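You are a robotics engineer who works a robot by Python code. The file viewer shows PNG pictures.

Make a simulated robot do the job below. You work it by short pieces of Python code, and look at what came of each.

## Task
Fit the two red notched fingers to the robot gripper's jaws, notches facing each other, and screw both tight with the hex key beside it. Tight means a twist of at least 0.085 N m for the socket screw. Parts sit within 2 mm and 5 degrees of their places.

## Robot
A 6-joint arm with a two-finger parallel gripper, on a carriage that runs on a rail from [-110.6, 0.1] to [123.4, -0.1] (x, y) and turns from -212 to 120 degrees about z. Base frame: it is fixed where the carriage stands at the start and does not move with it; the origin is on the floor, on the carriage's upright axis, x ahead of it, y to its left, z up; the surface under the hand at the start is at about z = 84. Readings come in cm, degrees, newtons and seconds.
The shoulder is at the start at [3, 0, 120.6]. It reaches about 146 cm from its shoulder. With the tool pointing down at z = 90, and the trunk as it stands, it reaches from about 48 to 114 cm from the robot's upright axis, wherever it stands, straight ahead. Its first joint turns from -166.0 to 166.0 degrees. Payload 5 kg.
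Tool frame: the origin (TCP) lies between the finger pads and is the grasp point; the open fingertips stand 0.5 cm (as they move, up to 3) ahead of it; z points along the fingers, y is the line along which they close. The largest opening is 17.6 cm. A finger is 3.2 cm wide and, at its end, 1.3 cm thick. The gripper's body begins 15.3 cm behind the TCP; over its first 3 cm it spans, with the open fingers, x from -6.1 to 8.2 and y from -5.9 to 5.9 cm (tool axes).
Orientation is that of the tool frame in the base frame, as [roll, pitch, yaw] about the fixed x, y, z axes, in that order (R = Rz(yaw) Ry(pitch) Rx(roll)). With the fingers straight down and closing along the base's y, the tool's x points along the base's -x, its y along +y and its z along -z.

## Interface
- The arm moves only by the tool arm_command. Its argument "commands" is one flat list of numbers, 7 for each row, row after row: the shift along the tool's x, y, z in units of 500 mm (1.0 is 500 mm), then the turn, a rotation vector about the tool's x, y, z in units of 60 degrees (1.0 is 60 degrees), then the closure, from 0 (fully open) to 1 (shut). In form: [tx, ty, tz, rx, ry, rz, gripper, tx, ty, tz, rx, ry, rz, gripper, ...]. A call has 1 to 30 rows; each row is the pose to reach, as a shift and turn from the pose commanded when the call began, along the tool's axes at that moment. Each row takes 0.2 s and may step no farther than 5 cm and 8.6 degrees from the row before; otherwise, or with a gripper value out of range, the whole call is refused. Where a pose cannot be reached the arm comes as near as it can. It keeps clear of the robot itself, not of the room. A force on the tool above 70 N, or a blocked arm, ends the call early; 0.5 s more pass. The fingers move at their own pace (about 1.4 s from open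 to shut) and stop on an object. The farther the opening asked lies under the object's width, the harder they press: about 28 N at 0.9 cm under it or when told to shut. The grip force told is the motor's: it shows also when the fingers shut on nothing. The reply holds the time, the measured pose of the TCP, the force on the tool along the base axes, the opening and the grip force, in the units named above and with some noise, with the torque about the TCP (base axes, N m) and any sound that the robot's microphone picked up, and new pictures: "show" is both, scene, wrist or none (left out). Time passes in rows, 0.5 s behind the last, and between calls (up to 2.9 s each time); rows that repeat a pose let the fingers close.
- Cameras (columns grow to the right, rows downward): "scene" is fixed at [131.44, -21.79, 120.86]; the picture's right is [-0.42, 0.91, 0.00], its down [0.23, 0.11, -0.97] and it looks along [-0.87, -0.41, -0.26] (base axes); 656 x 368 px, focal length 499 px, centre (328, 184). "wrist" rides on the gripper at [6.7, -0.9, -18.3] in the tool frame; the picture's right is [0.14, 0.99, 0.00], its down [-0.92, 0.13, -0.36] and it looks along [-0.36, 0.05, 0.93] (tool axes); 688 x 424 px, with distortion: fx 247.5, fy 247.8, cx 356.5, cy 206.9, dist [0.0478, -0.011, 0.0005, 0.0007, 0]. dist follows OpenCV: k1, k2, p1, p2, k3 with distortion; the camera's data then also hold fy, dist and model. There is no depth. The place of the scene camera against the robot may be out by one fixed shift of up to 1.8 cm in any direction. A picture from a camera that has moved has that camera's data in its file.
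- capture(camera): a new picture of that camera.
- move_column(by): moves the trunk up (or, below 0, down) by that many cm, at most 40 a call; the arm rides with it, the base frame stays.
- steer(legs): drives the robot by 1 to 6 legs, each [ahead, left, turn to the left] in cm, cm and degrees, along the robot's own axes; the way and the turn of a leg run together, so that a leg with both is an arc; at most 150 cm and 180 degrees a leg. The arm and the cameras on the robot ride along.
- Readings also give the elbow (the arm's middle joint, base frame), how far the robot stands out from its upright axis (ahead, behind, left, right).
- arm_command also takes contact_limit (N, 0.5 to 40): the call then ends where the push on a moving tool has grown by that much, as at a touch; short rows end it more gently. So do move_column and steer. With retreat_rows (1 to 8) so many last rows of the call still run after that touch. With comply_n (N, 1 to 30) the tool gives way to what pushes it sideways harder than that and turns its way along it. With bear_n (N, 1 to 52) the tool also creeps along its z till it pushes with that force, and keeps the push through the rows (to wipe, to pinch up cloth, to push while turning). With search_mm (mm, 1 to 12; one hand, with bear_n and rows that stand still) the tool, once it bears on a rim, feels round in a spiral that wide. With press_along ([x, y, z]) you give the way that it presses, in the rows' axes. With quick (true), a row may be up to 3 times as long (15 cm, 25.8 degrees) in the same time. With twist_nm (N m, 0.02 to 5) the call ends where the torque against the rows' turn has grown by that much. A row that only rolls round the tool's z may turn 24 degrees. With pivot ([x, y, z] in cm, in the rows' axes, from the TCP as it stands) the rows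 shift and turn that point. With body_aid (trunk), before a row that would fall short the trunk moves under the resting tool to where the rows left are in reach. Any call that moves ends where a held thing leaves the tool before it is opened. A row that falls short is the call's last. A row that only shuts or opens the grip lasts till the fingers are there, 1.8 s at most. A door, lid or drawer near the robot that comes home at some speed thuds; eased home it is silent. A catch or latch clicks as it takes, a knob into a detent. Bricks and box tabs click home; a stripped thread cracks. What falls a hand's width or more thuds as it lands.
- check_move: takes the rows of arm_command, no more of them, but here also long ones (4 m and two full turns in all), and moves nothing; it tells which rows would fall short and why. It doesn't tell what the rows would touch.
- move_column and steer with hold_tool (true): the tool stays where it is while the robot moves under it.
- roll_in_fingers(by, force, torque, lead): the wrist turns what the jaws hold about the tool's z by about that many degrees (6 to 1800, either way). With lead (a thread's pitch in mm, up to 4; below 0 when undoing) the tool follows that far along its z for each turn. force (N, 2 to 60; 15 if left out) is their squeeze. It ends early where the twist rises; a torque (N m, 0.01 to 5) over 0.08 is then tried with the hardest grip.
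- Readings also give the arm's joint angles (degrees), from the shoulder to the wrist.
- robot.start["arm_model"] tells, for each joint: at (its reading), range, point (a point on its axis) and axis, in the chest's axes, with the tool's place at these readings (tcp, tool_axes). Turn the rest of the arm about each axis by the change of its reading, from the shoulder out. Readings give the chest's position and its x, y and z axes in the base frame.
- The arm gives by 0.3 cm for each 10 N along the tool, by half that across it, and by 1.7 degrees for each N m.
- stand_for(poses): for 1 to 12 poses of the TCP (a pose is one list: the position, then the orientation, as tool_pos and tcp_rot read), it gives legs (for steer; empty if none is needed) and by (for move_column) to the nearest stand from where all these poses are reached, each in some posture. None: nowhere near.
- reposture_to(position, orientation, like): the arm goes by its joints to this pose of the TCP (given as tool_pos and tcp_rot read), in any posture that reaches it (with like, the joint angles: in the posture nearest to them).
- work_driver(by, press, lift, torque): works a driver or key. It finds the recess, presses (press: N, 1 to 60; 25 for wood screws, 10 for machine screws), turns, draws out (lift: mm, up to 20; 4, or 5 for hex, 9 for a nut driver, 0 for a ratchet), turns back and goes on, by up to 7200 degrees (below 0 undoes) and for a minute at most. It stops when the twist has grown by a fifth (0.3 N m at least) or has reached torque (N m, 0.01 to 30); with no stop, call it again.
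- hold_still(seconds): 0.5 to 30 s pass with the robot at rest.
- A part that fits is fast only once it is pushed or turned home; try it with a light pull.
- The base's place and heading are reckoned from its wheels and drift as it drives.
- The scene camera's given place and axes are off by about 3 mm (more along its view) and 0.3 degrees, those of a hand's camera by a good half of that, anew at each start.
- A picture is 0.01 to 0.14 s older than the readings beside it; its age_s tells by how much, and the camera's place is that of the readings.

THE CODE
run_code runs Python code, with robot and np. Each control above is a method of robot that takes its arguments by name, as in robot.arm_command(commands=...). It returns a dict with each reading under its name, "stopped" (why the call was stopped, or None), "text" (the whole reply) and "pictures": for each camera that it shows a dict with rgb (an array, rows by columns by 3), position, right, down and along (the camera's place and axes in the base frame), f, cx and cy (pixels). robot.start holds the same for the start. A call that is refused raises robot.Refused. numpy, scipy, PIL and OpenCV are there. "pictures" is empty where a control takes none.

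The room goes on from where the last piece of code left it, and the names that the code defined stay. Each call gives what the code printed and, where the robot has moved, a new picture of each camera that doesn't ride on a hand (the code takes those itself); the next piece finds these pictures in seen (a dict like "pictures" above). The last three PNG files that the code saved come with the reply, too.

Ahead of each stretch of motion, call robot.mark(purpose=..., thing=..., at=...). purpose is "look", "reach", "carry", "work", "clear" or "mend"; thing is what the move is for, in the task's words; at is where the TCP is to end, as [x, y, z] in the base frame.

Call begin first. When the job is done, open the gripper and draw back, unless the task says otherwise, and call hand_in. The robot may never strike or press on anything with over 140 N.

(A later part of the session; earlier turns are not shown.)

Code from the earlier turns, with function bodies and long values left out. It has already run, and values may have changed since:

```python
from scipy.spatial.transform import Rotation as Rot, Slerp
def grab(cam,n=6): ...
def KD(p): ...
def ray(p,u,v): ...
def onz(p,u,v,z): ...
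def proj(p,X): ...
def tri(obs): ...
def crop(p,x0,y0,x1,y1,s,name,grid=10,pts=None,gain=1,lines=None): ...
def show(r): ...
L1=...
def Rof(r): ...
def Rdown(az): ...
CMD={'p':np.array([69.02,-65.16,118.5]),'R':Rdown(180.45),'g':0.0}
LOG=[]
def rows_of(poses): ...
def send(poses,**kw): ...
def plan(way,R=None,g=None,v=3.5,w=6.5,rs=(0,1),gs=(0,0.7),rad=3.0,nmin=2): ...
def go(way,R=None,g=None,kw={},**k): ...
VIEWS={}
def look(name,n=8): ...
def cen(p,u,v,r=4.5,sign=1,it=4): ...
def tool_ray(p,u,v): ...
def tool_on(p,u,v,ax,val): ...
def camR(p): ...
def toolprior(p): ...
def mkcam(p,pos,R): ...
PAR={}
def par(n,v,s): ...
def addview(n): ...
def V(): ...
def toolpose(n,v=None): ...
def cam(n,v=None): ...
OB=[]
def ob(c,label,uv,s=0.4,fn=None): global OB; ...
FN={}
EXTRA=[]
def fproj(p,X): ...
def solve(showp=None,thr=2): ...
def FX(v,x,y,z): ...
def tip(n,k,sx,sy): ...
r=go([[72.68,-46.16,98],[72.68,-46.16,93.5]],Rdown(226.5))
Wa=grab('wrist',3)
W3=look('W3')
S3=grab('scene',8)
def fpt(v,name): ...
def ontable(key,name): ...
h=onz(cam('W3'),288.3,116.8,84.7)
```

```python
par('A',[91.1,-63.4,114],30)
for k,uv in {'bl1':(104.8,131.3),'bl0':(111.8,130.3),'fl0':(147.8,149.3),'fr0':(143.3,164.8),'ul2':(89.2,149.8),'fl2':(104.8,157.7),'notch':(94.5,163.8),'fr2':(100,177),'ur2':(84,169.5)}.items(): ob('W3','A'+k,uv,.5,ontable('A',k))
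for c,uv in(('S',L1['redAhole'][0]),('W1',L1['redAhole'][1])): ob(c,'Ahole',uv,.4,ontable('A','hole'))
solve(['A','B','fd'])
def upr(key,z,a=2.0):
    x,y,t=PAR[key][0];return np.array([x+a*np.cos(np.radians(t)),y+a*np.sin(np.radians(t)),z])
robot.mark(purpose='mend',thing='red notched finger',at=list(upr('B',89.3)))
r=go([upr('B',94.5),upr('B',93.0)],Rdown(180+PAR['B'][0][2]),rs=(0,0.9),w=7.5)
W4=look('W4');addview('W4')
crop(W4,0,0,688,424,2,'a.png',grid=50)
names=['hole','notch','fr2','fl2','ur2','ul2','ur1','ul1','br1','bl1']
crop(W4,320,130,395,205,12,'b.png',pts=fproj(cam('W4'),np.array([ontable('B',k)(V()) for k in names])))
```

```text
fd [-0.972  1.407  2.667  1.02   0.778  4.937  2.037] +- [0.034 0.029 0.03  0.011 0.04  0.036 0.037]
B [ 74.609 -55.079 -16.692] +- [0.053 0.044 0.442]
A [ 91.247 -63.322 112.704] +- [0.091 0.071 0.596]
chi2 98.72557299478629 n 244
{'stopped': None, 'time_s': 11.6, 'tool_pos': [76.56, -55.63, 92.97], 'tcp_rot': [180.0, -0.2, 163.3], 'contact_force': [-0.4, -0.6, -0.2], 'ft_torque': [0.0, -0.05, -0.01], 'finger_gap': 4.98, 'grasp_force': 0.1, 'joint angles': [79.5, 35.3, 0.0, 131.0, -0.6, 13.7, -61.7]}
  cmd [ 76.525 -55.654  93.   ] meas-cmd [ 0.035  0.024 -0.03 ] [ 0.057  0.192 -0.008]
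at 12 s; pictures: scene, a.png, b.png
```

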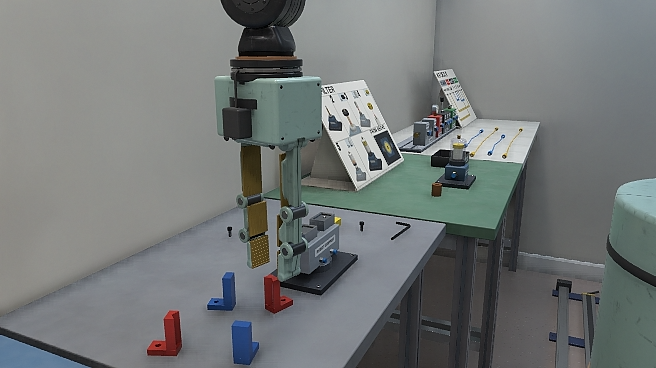

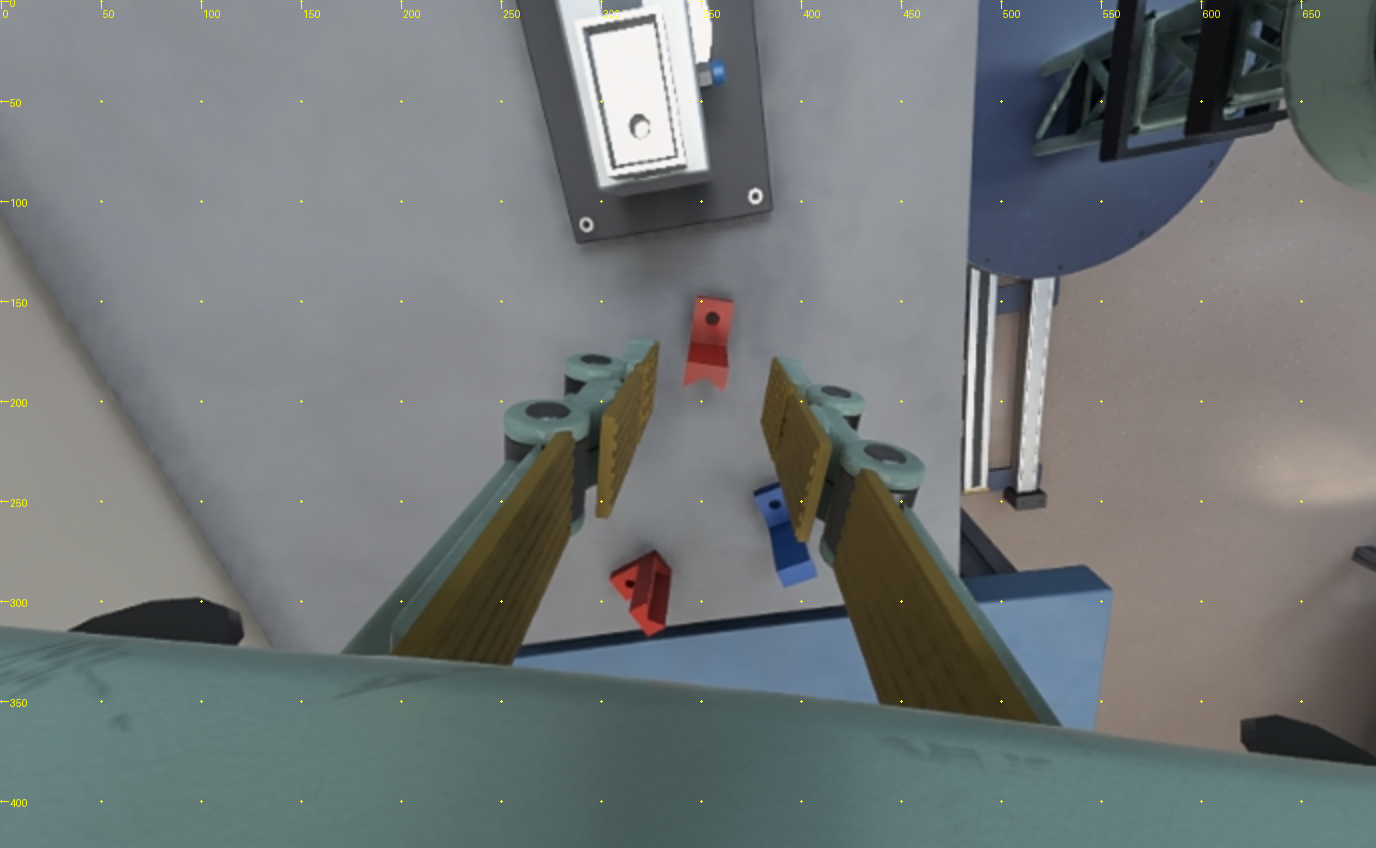

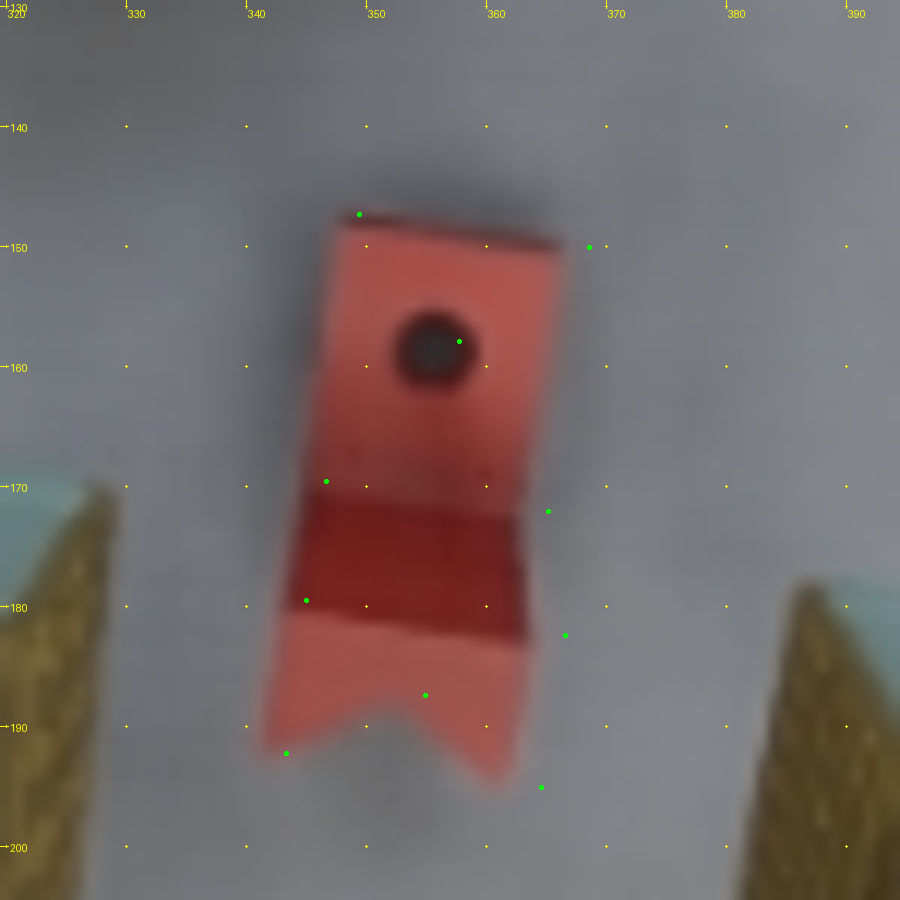

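```python
for k,uv in {'hole':(355.8,158.9),'notch':(351.9,187.8),'fr2':(340.9,193),'fl2':(361.7,196.2),'ur2':(343,180.2),'ul2':(363.7,183.3),'ur1':(344.6,170.2),'ul1':(362.9,172.7),'br1':(347.6,148.2),'bl1':(366.2,150.9)}.items(): ob('W4','B'+k,uv,.25 if k=='hole' else .45,ontable('B',k))
for k,uv,rr in[('ps_pn',(292.8,112),5.5),('ps_pp',(377.5,97.7),5.7)]: ob('W4',k,cen(W4,*uv,rr),.25)
ob('W4','Ahole',cen(W4,314.7,291.3,3.2,-1),.4,ontable('A','hole'))
solve(['A','B','fd','fix','hole','pock','table','m_p','m_r','v_W1','v_W2','v_W3','v_W4','tip5','ps'])
FK=[k for k in FN]
def fixpts(n): return fproj(cam(n),np.array([FN[k](V()) for k in FK if not k.startswith('plb')]))
crop(W4,270,0,400,125,8,'a.png',pts=fixpts('W4'))
```

```text
m_p [ 0.141  0.031 -0.044] +- [0.038 0.037 0.068]
m_r [ 0.043 -0.247 -0.067] +- [0.072 0.08  0.109]
v_W1 [ 0.009  0.023  0.003  0.062  0.011 -0.079] +- [0.041 0.041 0.043 0.065 0.066 0.062]
v_W2 [ 0.017 -0.054 -0.008 -0.012  0.013  0.01 ] +- [0.032 0.032 0.039 0.068 0.066 0.062]
fix [ 62.447 -56.555   0.127] +- [0.042 0.039 0.125]
ps [ 6.7    4.205 84.991] +- [0.019 0.014 0.105]
hole [ 4.185 92.179] +- [0.024 0.099]
pock [ 1.462  5.302  1.137 92.481] +- [0.021 0.024 0.013 0.108]
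table [83.899] +- [0.106]
tip5 [1.567 2.515 3.117] +- [0.025 0.02  0.082]
v_W3 [-0.022 -0.058 -0.006  0.021 -0.015  0.002] +- [0.034 0.035 0.039 0.071 0.069 0.061]
fd [-1.009  1.372  2.63   1.015  0.751  4.941  1.992] +- [0.026 0.022 0.024 0.009 0.038 0.035 0.03 ]
B [ 74.657 -55.192 -16.902] +- [0.043 0.036 0.349]
A [ 91.272 -63.388 112.863] +- [0.082 0.062 0.587]
v_W4 [-0.005  0.09   0.016 -0.078 -0.034  0.073] +- [0.033 0.033 0.041 0.077 0.075 0.068]
  res S Bfl2 [-1.058 -0.367]
  res S Bul2 [-1.258  0.033]
  res S Bfl0 [-1.02  -0.227]
  res S Bfr0 [-1.175 -0.391]
  res S Bbl1 [-1.079 -0.005]
  res W4 Bnotch [0.991 0.021]
  res W4 ps_pn [-0.764  0.34 ]
  res W4 ps_pp [-0.556  0.436]
  res W4 Ahole [-1.129  0.407]
chi2 185.94253305017384 n 270
at 12 s; pictures: a.png
```

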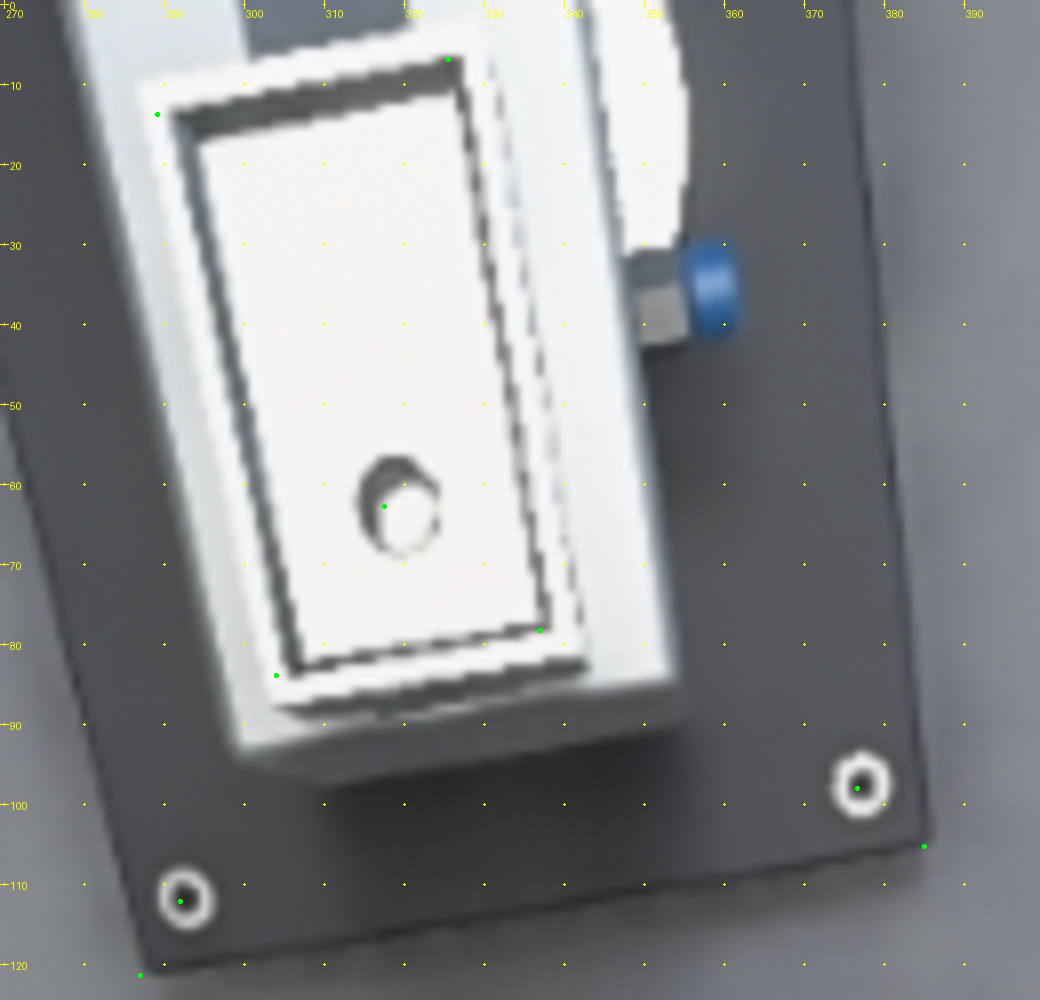

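```python
par('B2',PAR['B'][0],30)
for o in list(OB):
    if o[0]=='W4' and o[1].startswith('B'): ob('W4',o[1],o[3],o[4],ontable('B2',o[1][1:]))
for k,uv in {'hole_p':(319.3,62.6),'pl_pn':(287.7,121.2),'pl_pp':(386,104.8),'pk_ppo':(338.4,78),'pk_pno':(305.5,84.2),'pk_ppi':(327.2,6.4),'pk_pni':(290.6,12.8)}.items(): ob('W4',k,uv,.5)
SH=['A','B','B2','fd','fix','hole','pock','table','m_p','m_r','v_W3','v_W4','tip5','ps']
solve(SH)
S4=grab('scene',8)
crop(S4,255,265,305,325,14,'b.png',pts=fproj(cam('S'),np.array([ontable('B2',k)(V()) for k in ['hole','fr2','fl2','fl0','fr0','bl0','bl1']])))
print(upr('B2',0),toolpose('W4')[0],toolpose('W4')[1].as_euler('xyz',degrees=True))
```

```text
m_p [ 0.099 -0.006 -0.041] +- [0.037 0.035 0.068]
m_r [-0.045 -0.185 -0.062] +- [0.068 0.078 0.109]
fix [ 62.449 -56.526   0.105] +- [0.042 0.039 0.123]
ps [ 6.707  4.203 84.988] +- [0.019 0.014 0.104]
hole [ 4.197 92.146] +- [0.021 0.098]
pock [ 1.45   5.32   1.142 92.41 ] +- [0.018 0.021 0.011 0.101]
table [83.912] +- [0.106]
tip5 [1.565 2.513 3.101] +- [0.025 0.02  0.082]
v_W3 [-0.043 -0.007 -0.006 -0.009 -0.015  0.069] +- [0.034 0.035 0.039 0.07  0.069 0.061]
fd [-0.983  1.396  2.661  1.013  0.767  4.939  2.019] +- [0.026 0.022 0.025 0.009 0.039 0.035 0.03 ]
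B [ 74.615 -55.091 -16.683] +- [0.045 0.038 0.441]
A [ 91.241 -63.324 112.686] +- [0.081 0.062 0.586]
v_W4 [ 0.01   0.019  0.031 -0.006 -0.037 -0.018] +- [0.033 0.033 0.04  0.072 0.073 0.066]
B2 [ 74.686 -55.297 -17.476] +- [0.045 0.039 0.534]
chi2 109.60461835247084 n 284
[ 76.594 -55.897   0.   ] [ 76.599 -55.61   93.003] [-179.992   -0.12   163.263]
at 12 s; pictures: b.png
```

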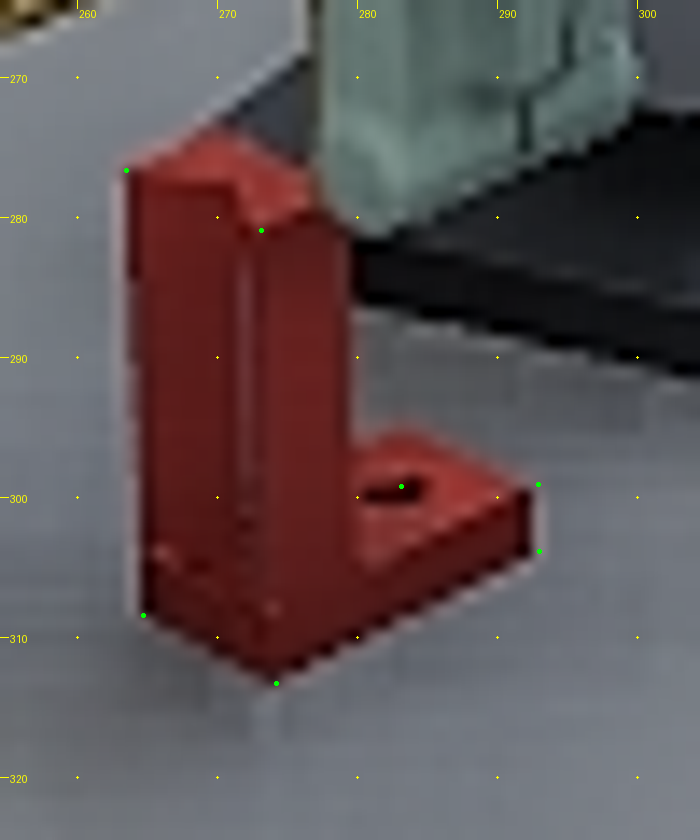

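```python
t=upr('B2',89.3)+[-0.04,-0.02,0]
robot.mark(purpose='reach',thing='red notched finger',at=list(t))
ps=plan([t],Rdown(180+PAR['B2'][0][2]),0.79,v=1.5)
r=send(ps+[(t,ps[-1][1],1.0)])
W5=look('W5');addview('W5')
crop(W5,315,130,400,235,10,'b.png')
crop(W5,0,0,688,424,2,'a.png',grid=50,pts=fixpts('W5'))
```

```text
{'stopped': None, 'time_s': 13.2, 'tool_pos': [76.48, -55.9, 89.32], 'tcp_rot': [-179.9, 0.1, 162.9], 'contact_force': [-0.1, -0.5, 1.0], 'ft_torque': [0.04, -0.01, -0.01], 'finger_gap': 2.0, 'grasp_force': 27.8, 'joint angles': [79.6, 39.0, 0.0, 131.2, -0.2, 9.6, -61.8]}
  cmd [ 76.554 -55.917  89.3  ] meas-cmd [-0.074  0.017  0.02 ] [-0.125 -0.066  0.376]
at 13 s; pictures: scene, b.png, a.png
```

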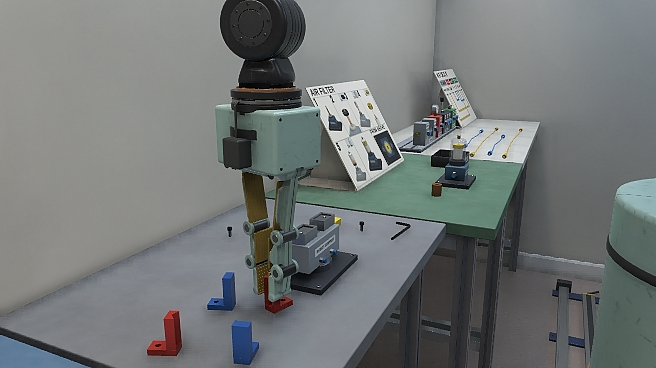

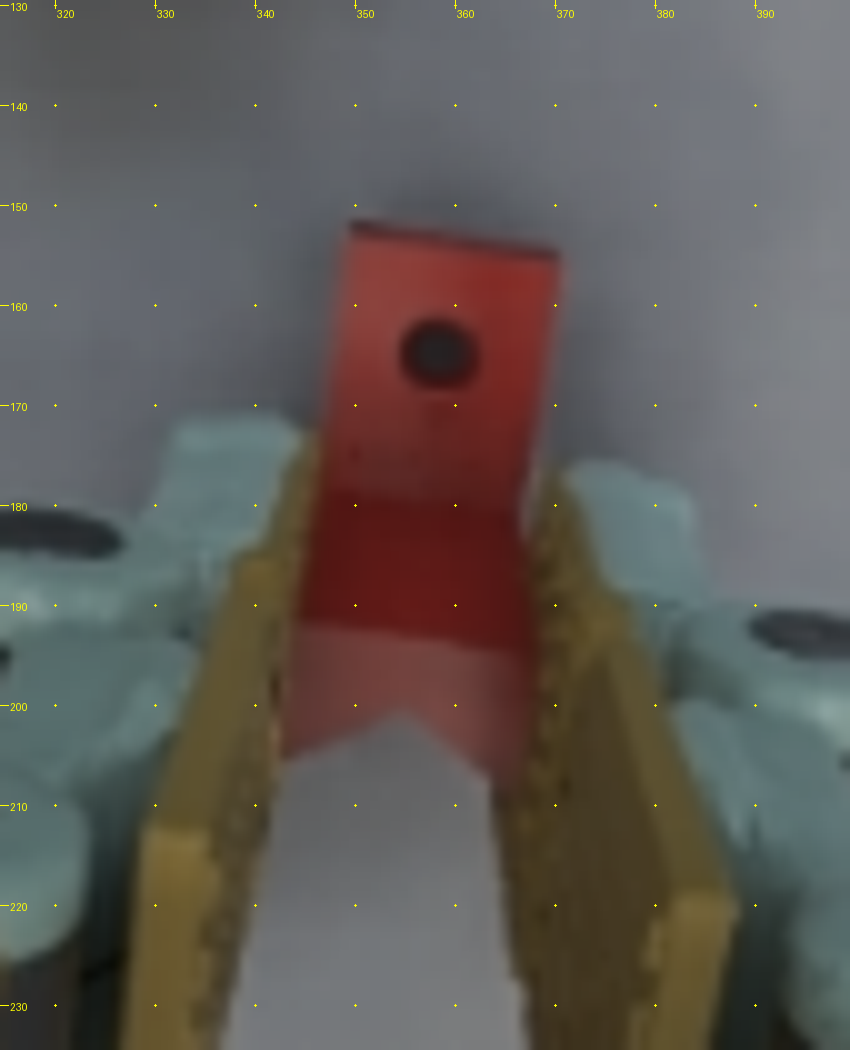

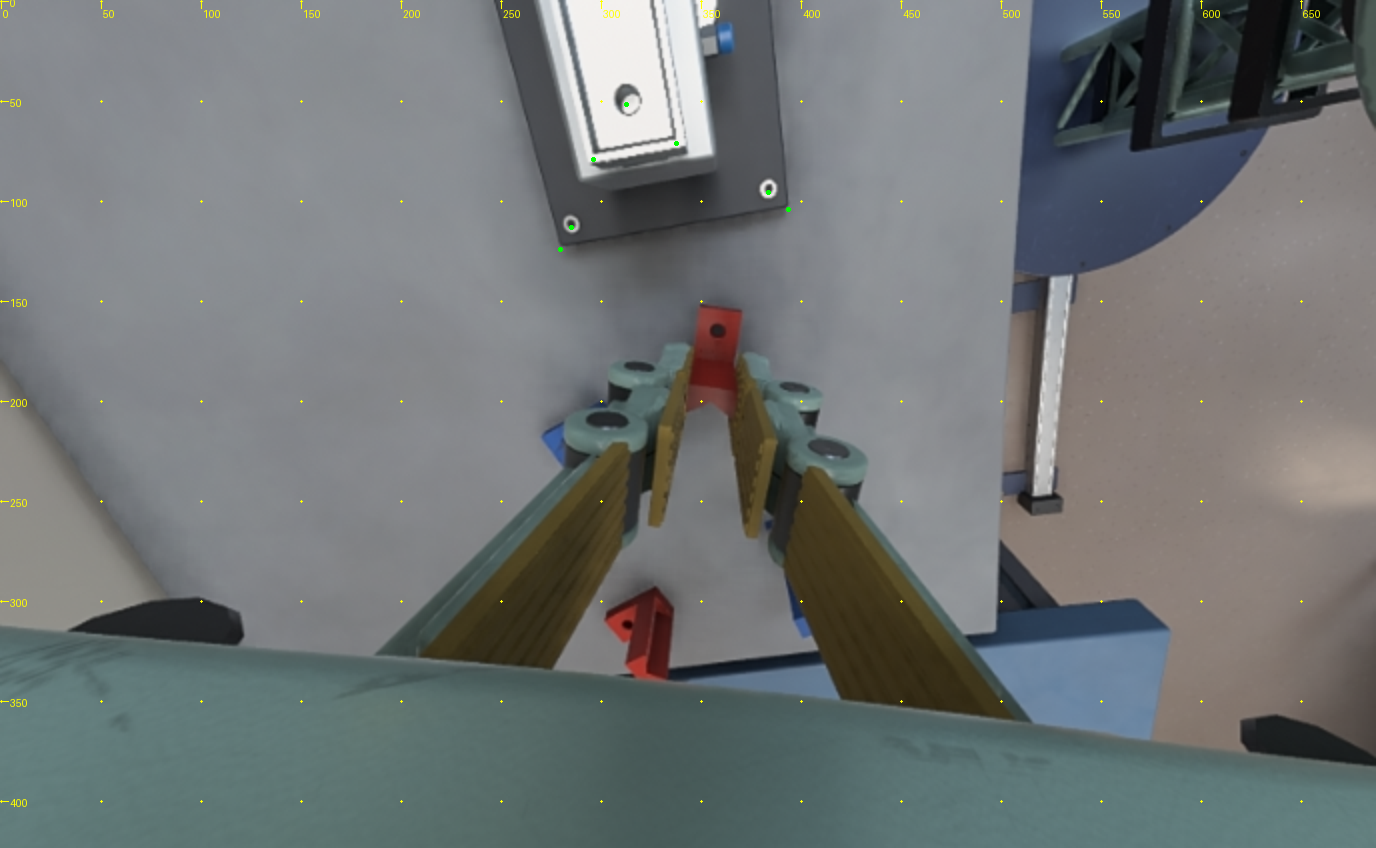

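```python
def autops(n,s=.25):
    p=VIEWS[n];c=cam(n)
    for k in('ps_pn','ps_pp','ps_mn','ps_mp'):
        X=FN[k](V());uv=fproj(c,X)[0];d=np.dot(X-c['position'],c['along']);rr=0.36*247.5/d+2
        if not(rr+4<uv[0]<680-rr and rr+4<uv[1]<310): continue
        try: q=cen(p,*uv,rr,it=8)
        except Exception: continue
        a=p['rgb'][int(q[1])-4:int(q[1])+5,int(q[0])-4:int(q[0])+5].astype(float)
        okk=np.hypot(*(q-uv))<3 and abs(a[...,1].mean()-a[...,0].mean())<7 and abs(a[...,2].mean()-a[...,0].mean())<14
        print(k,np.array(q),q-uv,okk)
        if okk: ob(n,k,q,s)
autops('W5')
robot.mark(purpose='carry',thing='red notched finger',at=[60.25,-56.53,97.5])
r=go([[76.55,-55.9,101],[60.25,-56.53,101],[60.25,-56.53,98.5]],Rdown(180.1),rs=(0.15,0.85),rad=4)
W6=look('W6');addview('W6');S6=grab('scene',8)
crop(W6,0,0,688,424,2,'a.png',grid=50,pts=fixpts('W6'))
crop(W6,315,130,400,250,9,'b.png',pts=fixpts('W6'))
crop(S6,280,170,360,250,12,'c.png')
```

```text
ps_pn [285.25 111.64] [-0.174 -1.831] True
ps_pp [383.7   94.02] [-0.173 -1.956] True
{'stopped': None, 'time_s': 15.9, 'tool_pos': [60.22, -56.55, 98.51], 'tcp_rot': [180.0, -0.3, -179.9], 'contact_force': [-0.3, -0.5, -0.6], 'ft_torque': [-0.03, 0.01, -0.03], 'finger_gap': 2.0, 'grasp_force': 27.6, 'joint angles': [96.0, 30.1, 0.0, 129.8, -0.5, 20.0, -95.2]}
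  cmd [ 60.25 -56.53  98.5 ] meas-cmd [-0.03 -0.02  0.01] [-0.001  0.3    0.   ]
at 16 s; pictures: scene, a.png, b.png, c.png
```

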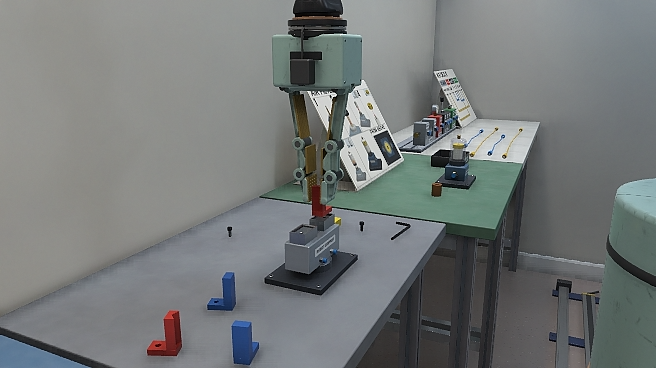

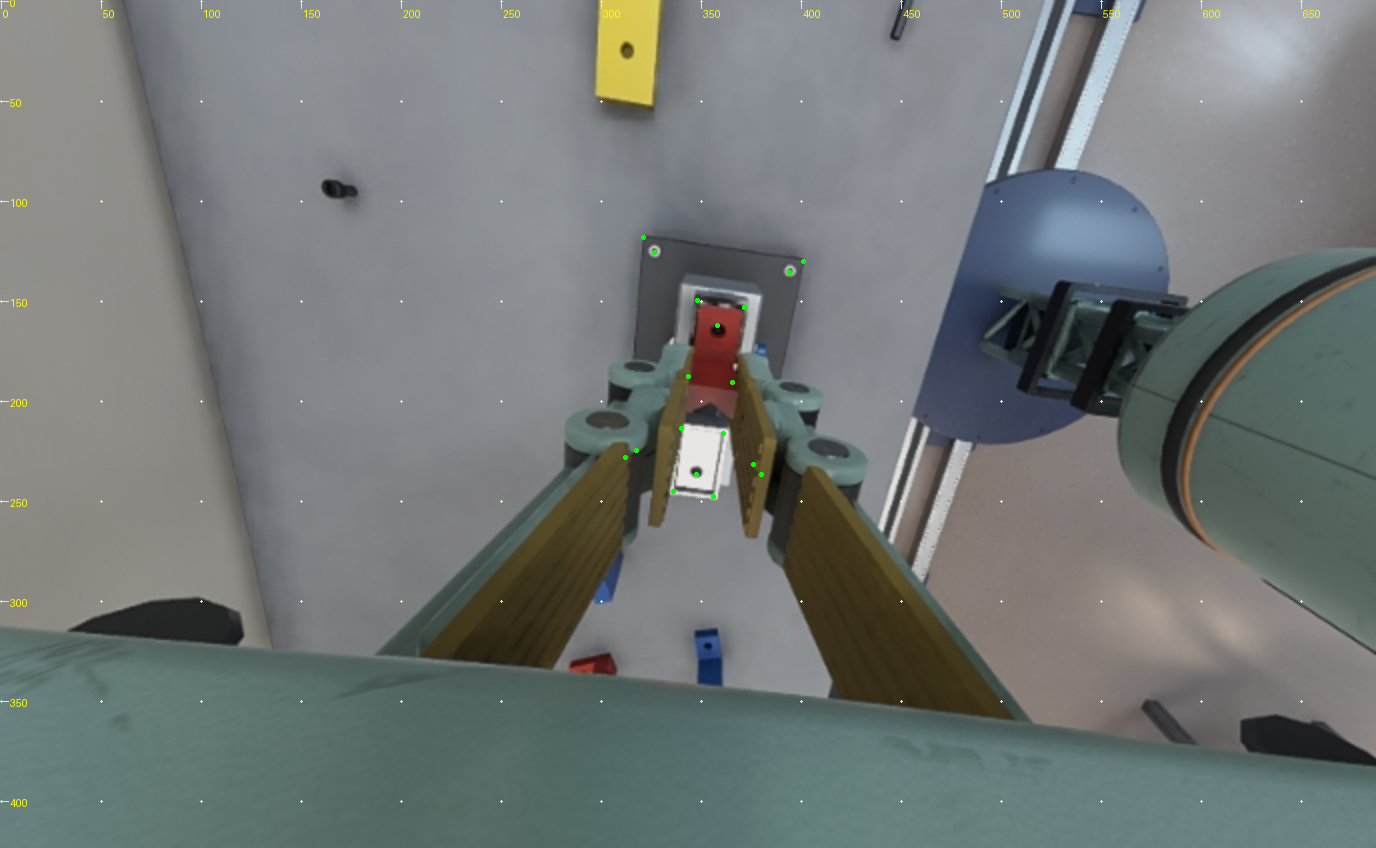

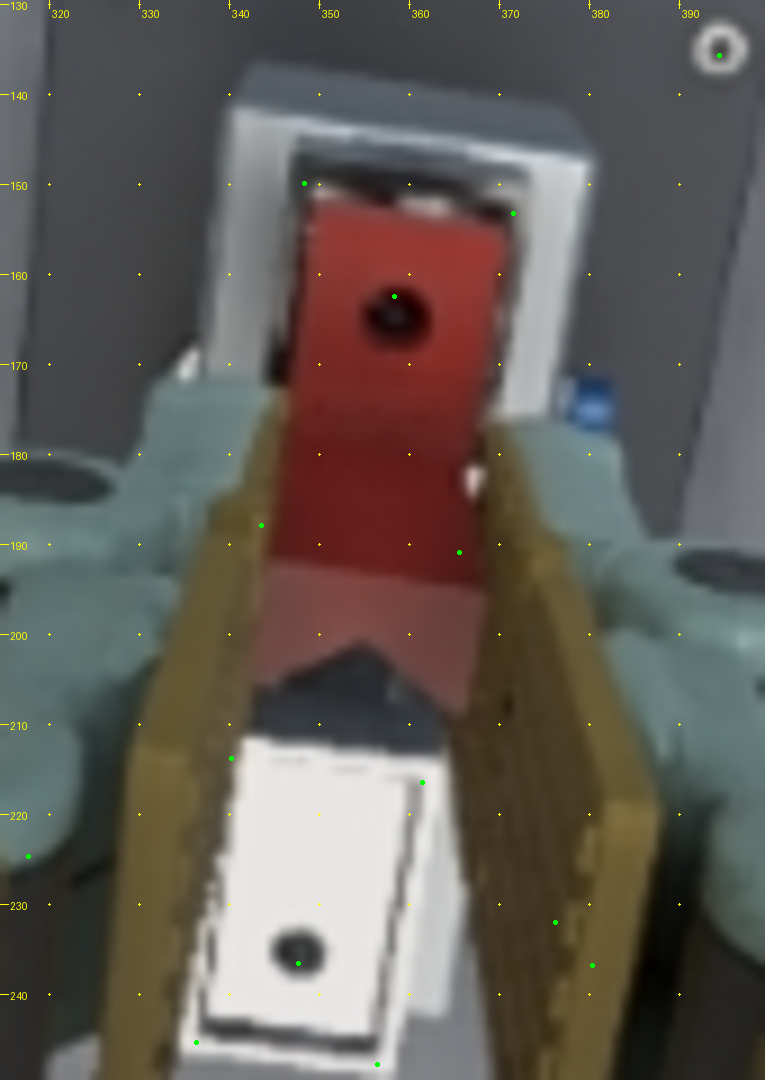

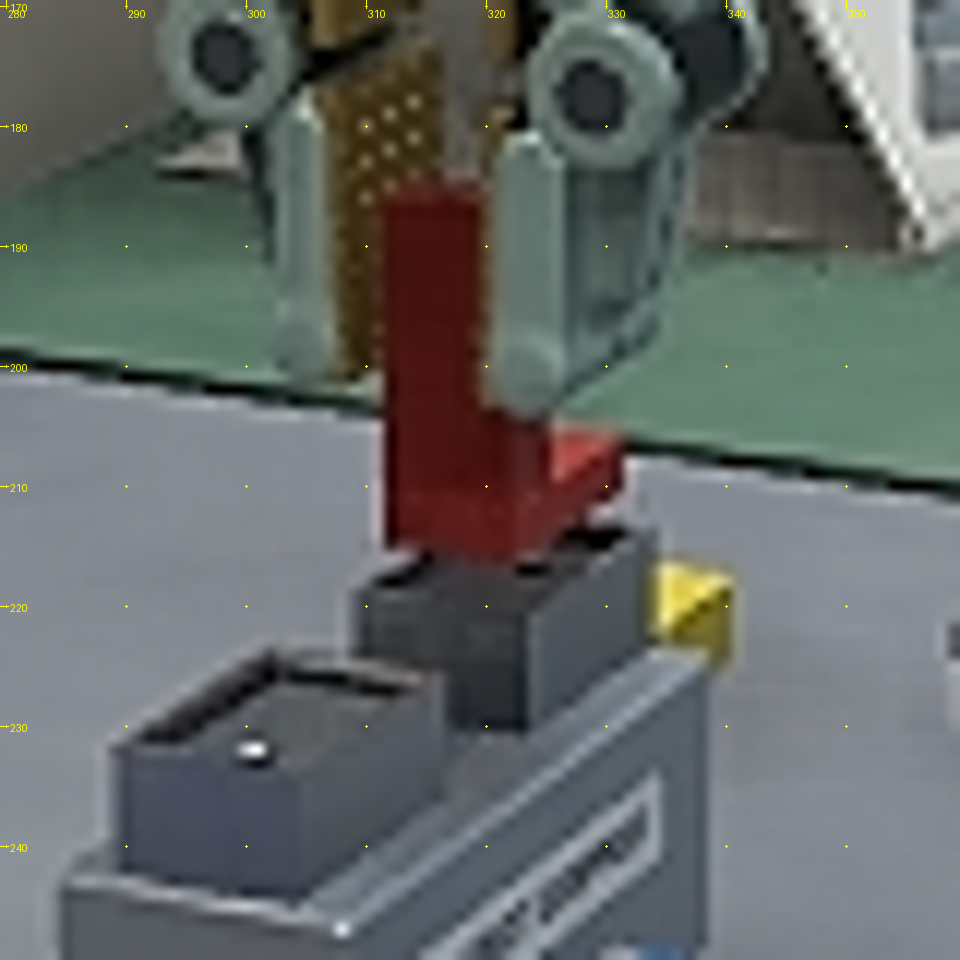

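```python
for n in VIEWS:
    PAR['v_'+n][2]=np.array([.06,.06,.06,.13,.13,.13])
def addview(n): par('v_'+n,np.zeros(6),np.array([.06,.06,.06,.13,.13,.13]))
autops('W6')
ob('W6','hole_p',cen(W6,347.7,235.3,4.5,-1),.25)
ob('W6','pl_mn',(321.5,117.7),.7)
ob('W5','Ahole',cen(W5,313.7,312,3.4,-1),.4,ontable('A','hole'))
ob('W5','hole_p',(313.7,49.3),.6)
par('hB',[2,0,5.38,0,0],np.array([.3,.05,.3,.5,.5]))
def inhand(key,name,n=None,flip=False):
    def f(v):
        q=fpt(v,name) if isinstance(name,str) else np.array(name,float);h=v[key]
        q=Rot.from_euler('zy',[h[3]+(180 if flip else 0),h[4]],degrees=True).apply(q*[-1,1,-1])+h[:3]
        if n is None: return q
        p,R=toolpose(n,v);return p+R.apply(q)
    return f
for k,uv in {'hole':(358.5,164.8),'notch':(354.8,200.4),'fr2':(342.2,206),'ur2':(344.2,191.6),'ul2':(368.3,195),'br1':(349.2,153),'bl1':(370.8,156)}.items(): ob('T','hB'+k,uv,.25 if k=='hole' else .5,inhand('hB',k))
for k,uv in {'fr0':(311.3,215),'fl0':(322,216.8),'bl1':(331.6,206),'bl0':(331.6,210.3),'fr2':(311,186)}.items(): ob('S','hB'+k,uv,.6,inhand('hB',k,'W6'))
EXTRA.append(lambda v:(inhand('hB',[1,0,0],'W5')(v)[2]-v['table'][0])/0.03)
solve(['hB','fd','fix','hole','pock','table','m_p','m_r','v_W5','v_W6','A'])
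v=V();print('hole of finger',inhand('hB',[0,0,0],'W6')(v),'front',inhand('hB',[2.6,0,0],'W6')(v),'target',FN['hole_m'](v))
for n in('W3','W4','W5','W6'):
    p,R=toolpose(n);c=VIEWS[n]['cmd'];print(n,p-c['p'],(R*c['R'].inv()).as_rotvec(degrees=True))
```

```text
ps_pn [313.88 220.17] [-3.789 -4.482] False
ps_pp [381.9  232.55] [5.723 0.551] False
ps_mn [326.86 125.01] [ 0.228 -0.759] True
ps_mp [394.58 134.78] [ 0.181 -0.922] True
m_p [ 0.09  -0.007 -0.054] +- [0.039 0.036 0.067]
m_r [-0.051 -0.163 -0.068] +- [0.073 0.086 0.106]
fix [ 62.403 -56.52    0.108] +- [0.04  0.036 0.119]
hole [ 4.199 92.083] +- [0.019 0.085]
pock [ 1.45   5.326  1.143 92.377] +- [0.018 0.021 0.011 0.096]
table [83.865] +- [0.094]
fd [-0.978  1.406  2.67   1.009  0.765  4.948  2.029] +- [0.022 0.02  0.022 0.008 0.036 0.033 0.027]
A [ 91.223 -63.321 112.678] +- [0.077 0.059 0.58 ]
v_W5 [ 0.092 -0.013  0.049  0.047 -0.075  0.003] +- [0.033 0.033 0.041 0.115 0.113 0.09 ]
v_W6 [ 0.041  0.003  0.019 -0.029 -0.026  0.012] +- [0.042 0.037 0.043 0.114 0.12  0.106]
hB [2.046 0.007 5.467 0.14  0.109] +- [0.033 0.022 0.087 0.371 0.353]
chi2 121.35322078122825 n 324
hole of finger [ 58.199 -56.543  93.04 ] front [ 60.799 -56.547  93.024] target [ 58.204 -56.528  92.083]
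W3 [-0.106  0.016 -0.083] [-0.057  0.182 -0.043]
W4 [ 0.035  0.051 -0.007] [ 0.02   0.109 -0.057]
W5 [0.035 0.023 0.032] [-0.18  -0.098  0.288]
W6 [ 0.019 -0.015 -0.001] [-0.031  0.25  -0.029]
at 16 s; pictures: none, as the robot has not moved
```

```python
robot.mark(purpose='carry',thing='red notched finger',at=[60.25,-56.52,97.5])
r=go([[60.25,-56.52,97.35]],v=0.25,kw=dict(contact_limit=5))
W7=look('W7');addview('W7');S7=grab('scene',8)
crop(W7,315,130,400,250,9,'b.png',pts=fixpts('W7'))
crop(S7,280,170,360,250,12,'c.png')
```

```text
{'stopped': "stopped in row 7: the force on the tool changed by as much as was asked; the commanded pose now lies on the row's line, as far along as the tool got", 'time_s': 17.8, 'tool_pos': [60.32, -56.53, 97.5], 'tcp_rot': [180.0, -0.3, -179.9], 'contact_force': [0.2, -0.1, 0.8], 'ft_torque': [0.0, -0.01, 0.04], 'finger_gap': 2.0, 'grasp_force': 27.8, 'joint angles': [96.0, 31.0, 0.0, 130.1, -0.5, 18.9, -95.2]}
  cmd [ 60.32 -56.53  97.5 ] meas-cmd [0. 0. 0.] [-0.001  0.3    0.   ]
time_s: 17.8
tool_pos: [60.32, -56.53, 97.5]
tcp_rot: [180.0, -0.3, -179.9]
contact_force: [0.2, -0.1, 0.8]
ft_torque: [0.0, -0.01, 0.04]
finger_gap: 2.0
grasp_force: 27.8
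joint angles: [96.0, 31.0, 0.0, 130.1, -0.5, 18.9, -95.2]
elbow: [62.42, -37.39, 173.73]
joints allow a turn about the tool's z of: [270.0, -70.0]
trunk travel left (down, up): [-17.3, 17.7]
robot x, y, heading: [62.73, -0.37, 0.5]
stands out: [83.6, 196.6, 33.0, 62.4]
chest position: [62.79, 0.04, 120.52]
chest axes: [[1.0, 0.0074, 0.0], [-0.0074, 1.0, 0.0], [0.0, 0.0, 1.0]]
stopped in row 7: the force on the tool changed by as much as was asked; the commanded pose now lies on the row's line, as far along as the tool got
at 18 s; pictures: scene, b.png, c.png
```

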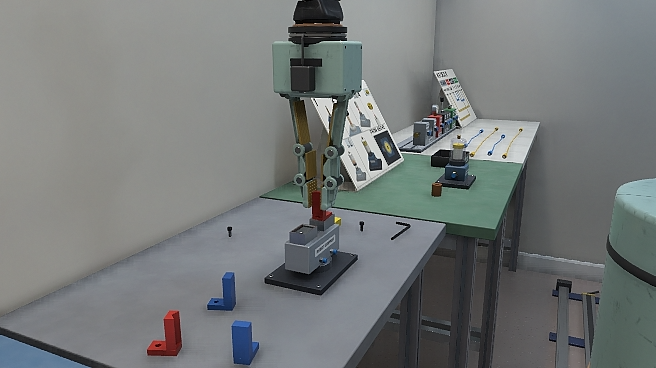

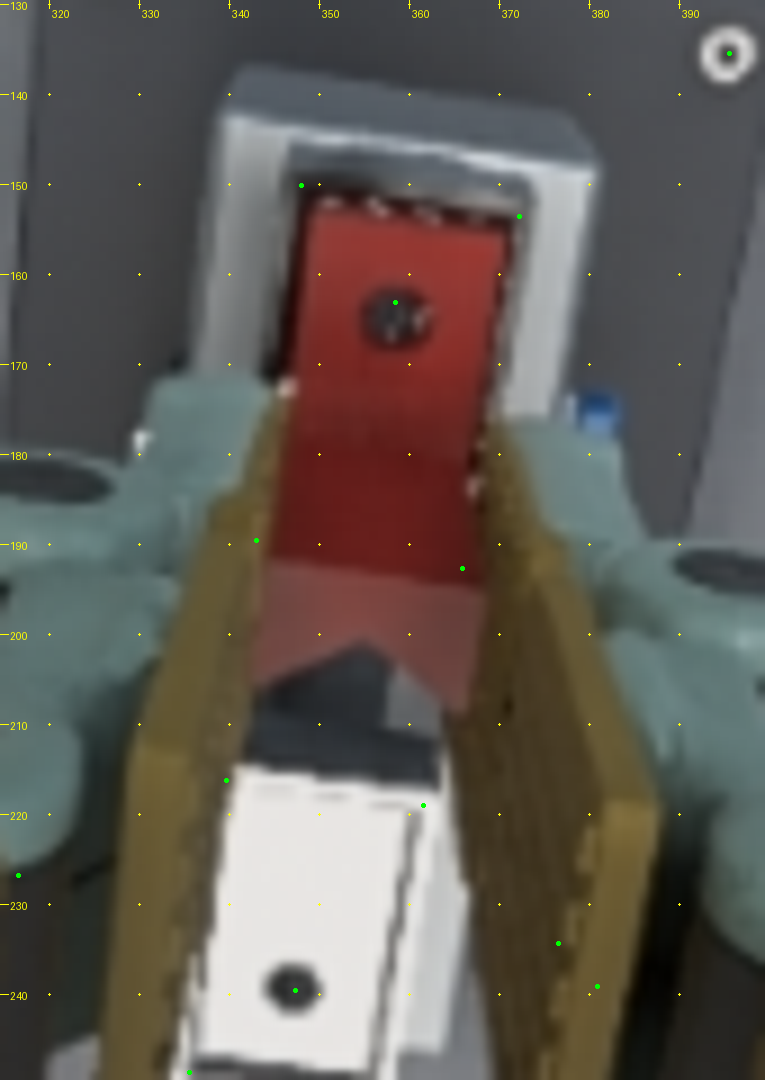

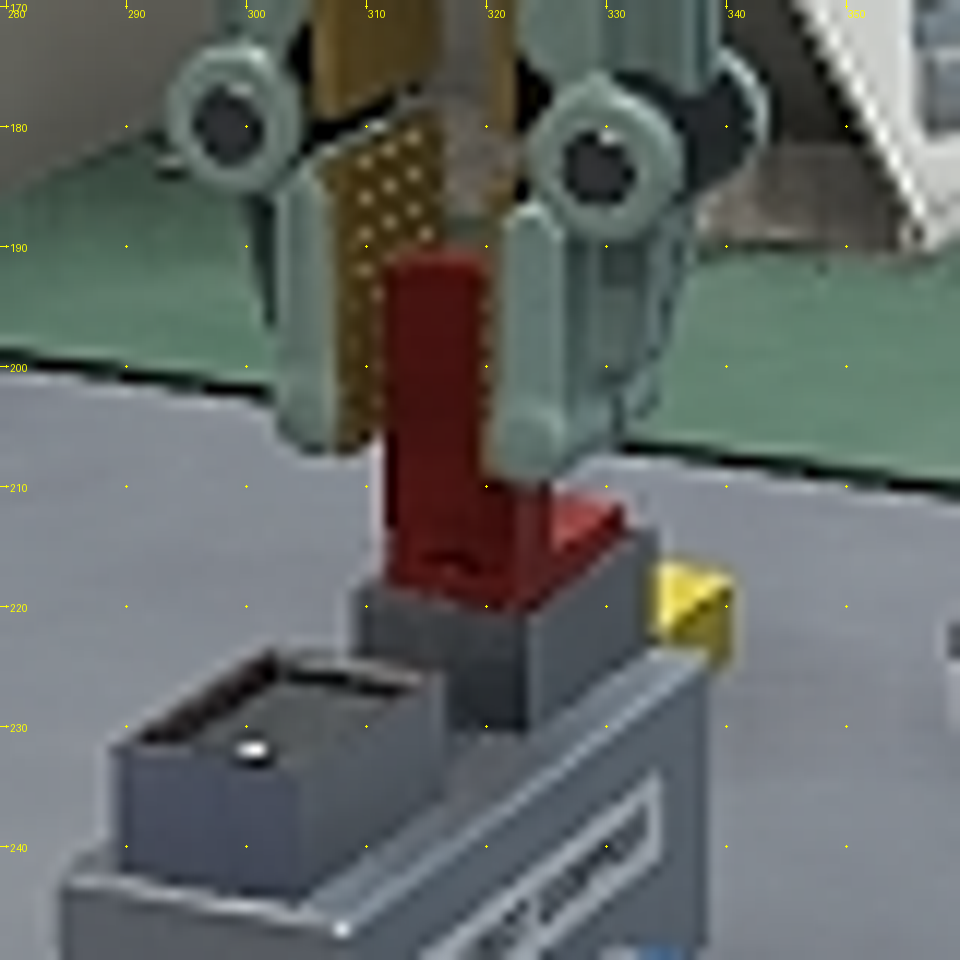

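```python
import re
def send(poses,**kw):
    p0=CMD['p'].copy();R0=CMD['R']
    r=robot.arm_command(commands=rows_of(poses),**kw)
    if r['stopped'] is None and not any(k in kw for k in('bear_n','comply_n')):
        CMD.update(p=np.array(poses[-1][0],float),R=poses[-1][1],g=poses[-1][2])
    else:
        m=re.search(r'row (\d+)',r['stopped'] or '');q=np.array(r['tool_pos'],float)
        i=int(m.group(1))-1 if m else len(poses)-1
        if m and "row's line" in r['stopped']:
            a=np.array(poses[i-1][0]) if i else p0;b=np.array(poses[i][0]);d=(b-a)/(np.linalg.norm(b-a)+1e-9);q=a+d*np.dot(q-a,d)
        CMD.update(p=q,g=poses[i][2])
        if (poses[-1][1].inv()*R0).magnitude()>1e-3 or 'comply_n' in kw: CMD['R']=Rof(r)
    LOG.append((dict(CMD),{k:v for k,v in r.items() if k!='pictures'})); show(r)
    print('  cmd',CMD['p'],'meas-cmd',np.array(r['tool_pos'])-CMD['p'],(Rof(r)*CMD['R'].inv()).as_rotvec(degrees=True))
    for l in r['text'].split('\n'):
        if any(w in l for w in('sound','heard','click','thud','crack')): print('  !!',l)
    return r
CMD['p']=np.array([60.25,-56.52,97.5])
for k,uv in(('ps_mp',(395.3,135.2)),): ob('W7',k,cen(W7,*uv,5),.25)
ob('W7','ps_mn',cen(W7,*fproj(cam('W7'),FN['ps_mn'](V()))[0],5),.25)
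ob('W7','hole_p',cen(W7,347.1,239.2,4.5,-1),.25)
robot.mark(purpose='clear',thing='red notched finger',at=[60.25,-56.52,102])
r=send([(CMD['p'],CMD['R'],0.77)])
robot.mark(purpose='reach',thing='second red notched finger',at=list(upr('A',89.3)))
r=go([[60.25,-56.52,103],upr('A',100),upr('A',93)],Rdown(PAR['A'][0][2]),rs=(0.2,0.9),rad=4,v=4.2,w=7.5)
W8=look('W8');addview('W8');S8=grab('scene',8)
crop(W8,0,0,688,424,2,'a.png',grid=50,pts=fixpts('W8'))
names=['notch','fr2','fl2','ur2','ul2','fr0','fl0','br1','bl1']
crop(W8,320,140,395,215,12,'b.png',pts=fproj(cam('W8'),np.array([ontable('A',k)(V()) for k in names])))
crop(S8,280,170,360,250,12,'c.png')
```

```text
{'stopped': None, 'time_s': 18.3, 'tool_pos': [60.12, -56.57, 97.63], 'tcp_rot': [180.0, -0.3, -179.9], 'contact_force': [-0.5, -0.3, -0.5], 'ft_torque': [0.01, 0.02, 0.0], 'finger_gap': 4.07, 'grasp_force': 0.0, 'joint angles': [96.1, 31.0, 0.0, 130.0, -0.5, 18.9, -95.4]}
  cmd [ 60.25 -56.52  97.5 ] meas-cmd [-0.13 -0.05  0.13] [-0.001  0.3    0.   ]
{'stopped': None, 'time_s': 23.2, 'tool_pos': [90.37, -61.51, 93.09], 'tcp_rot': [-179.9, -0.1, 112.5], 'contact_force': [-0.4, -0.3, -0.5], 'ft_torque': [0.02, 0.0, -0.01], 'finger_gap': 4.07, 'grasp_force': 0.0, 'joint angles': [68.7, 39.0, 0.0, 118.9, -0.4, 22.2, -0.4]}
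  cmd [ 90.452 -61.475  93.   ] meas-cmd [-0.082 -0.035  0.09 ] [ 0.054  0.131 -0.178]
at 23 s; pictures: scene, a.png, b.png, c.png
```

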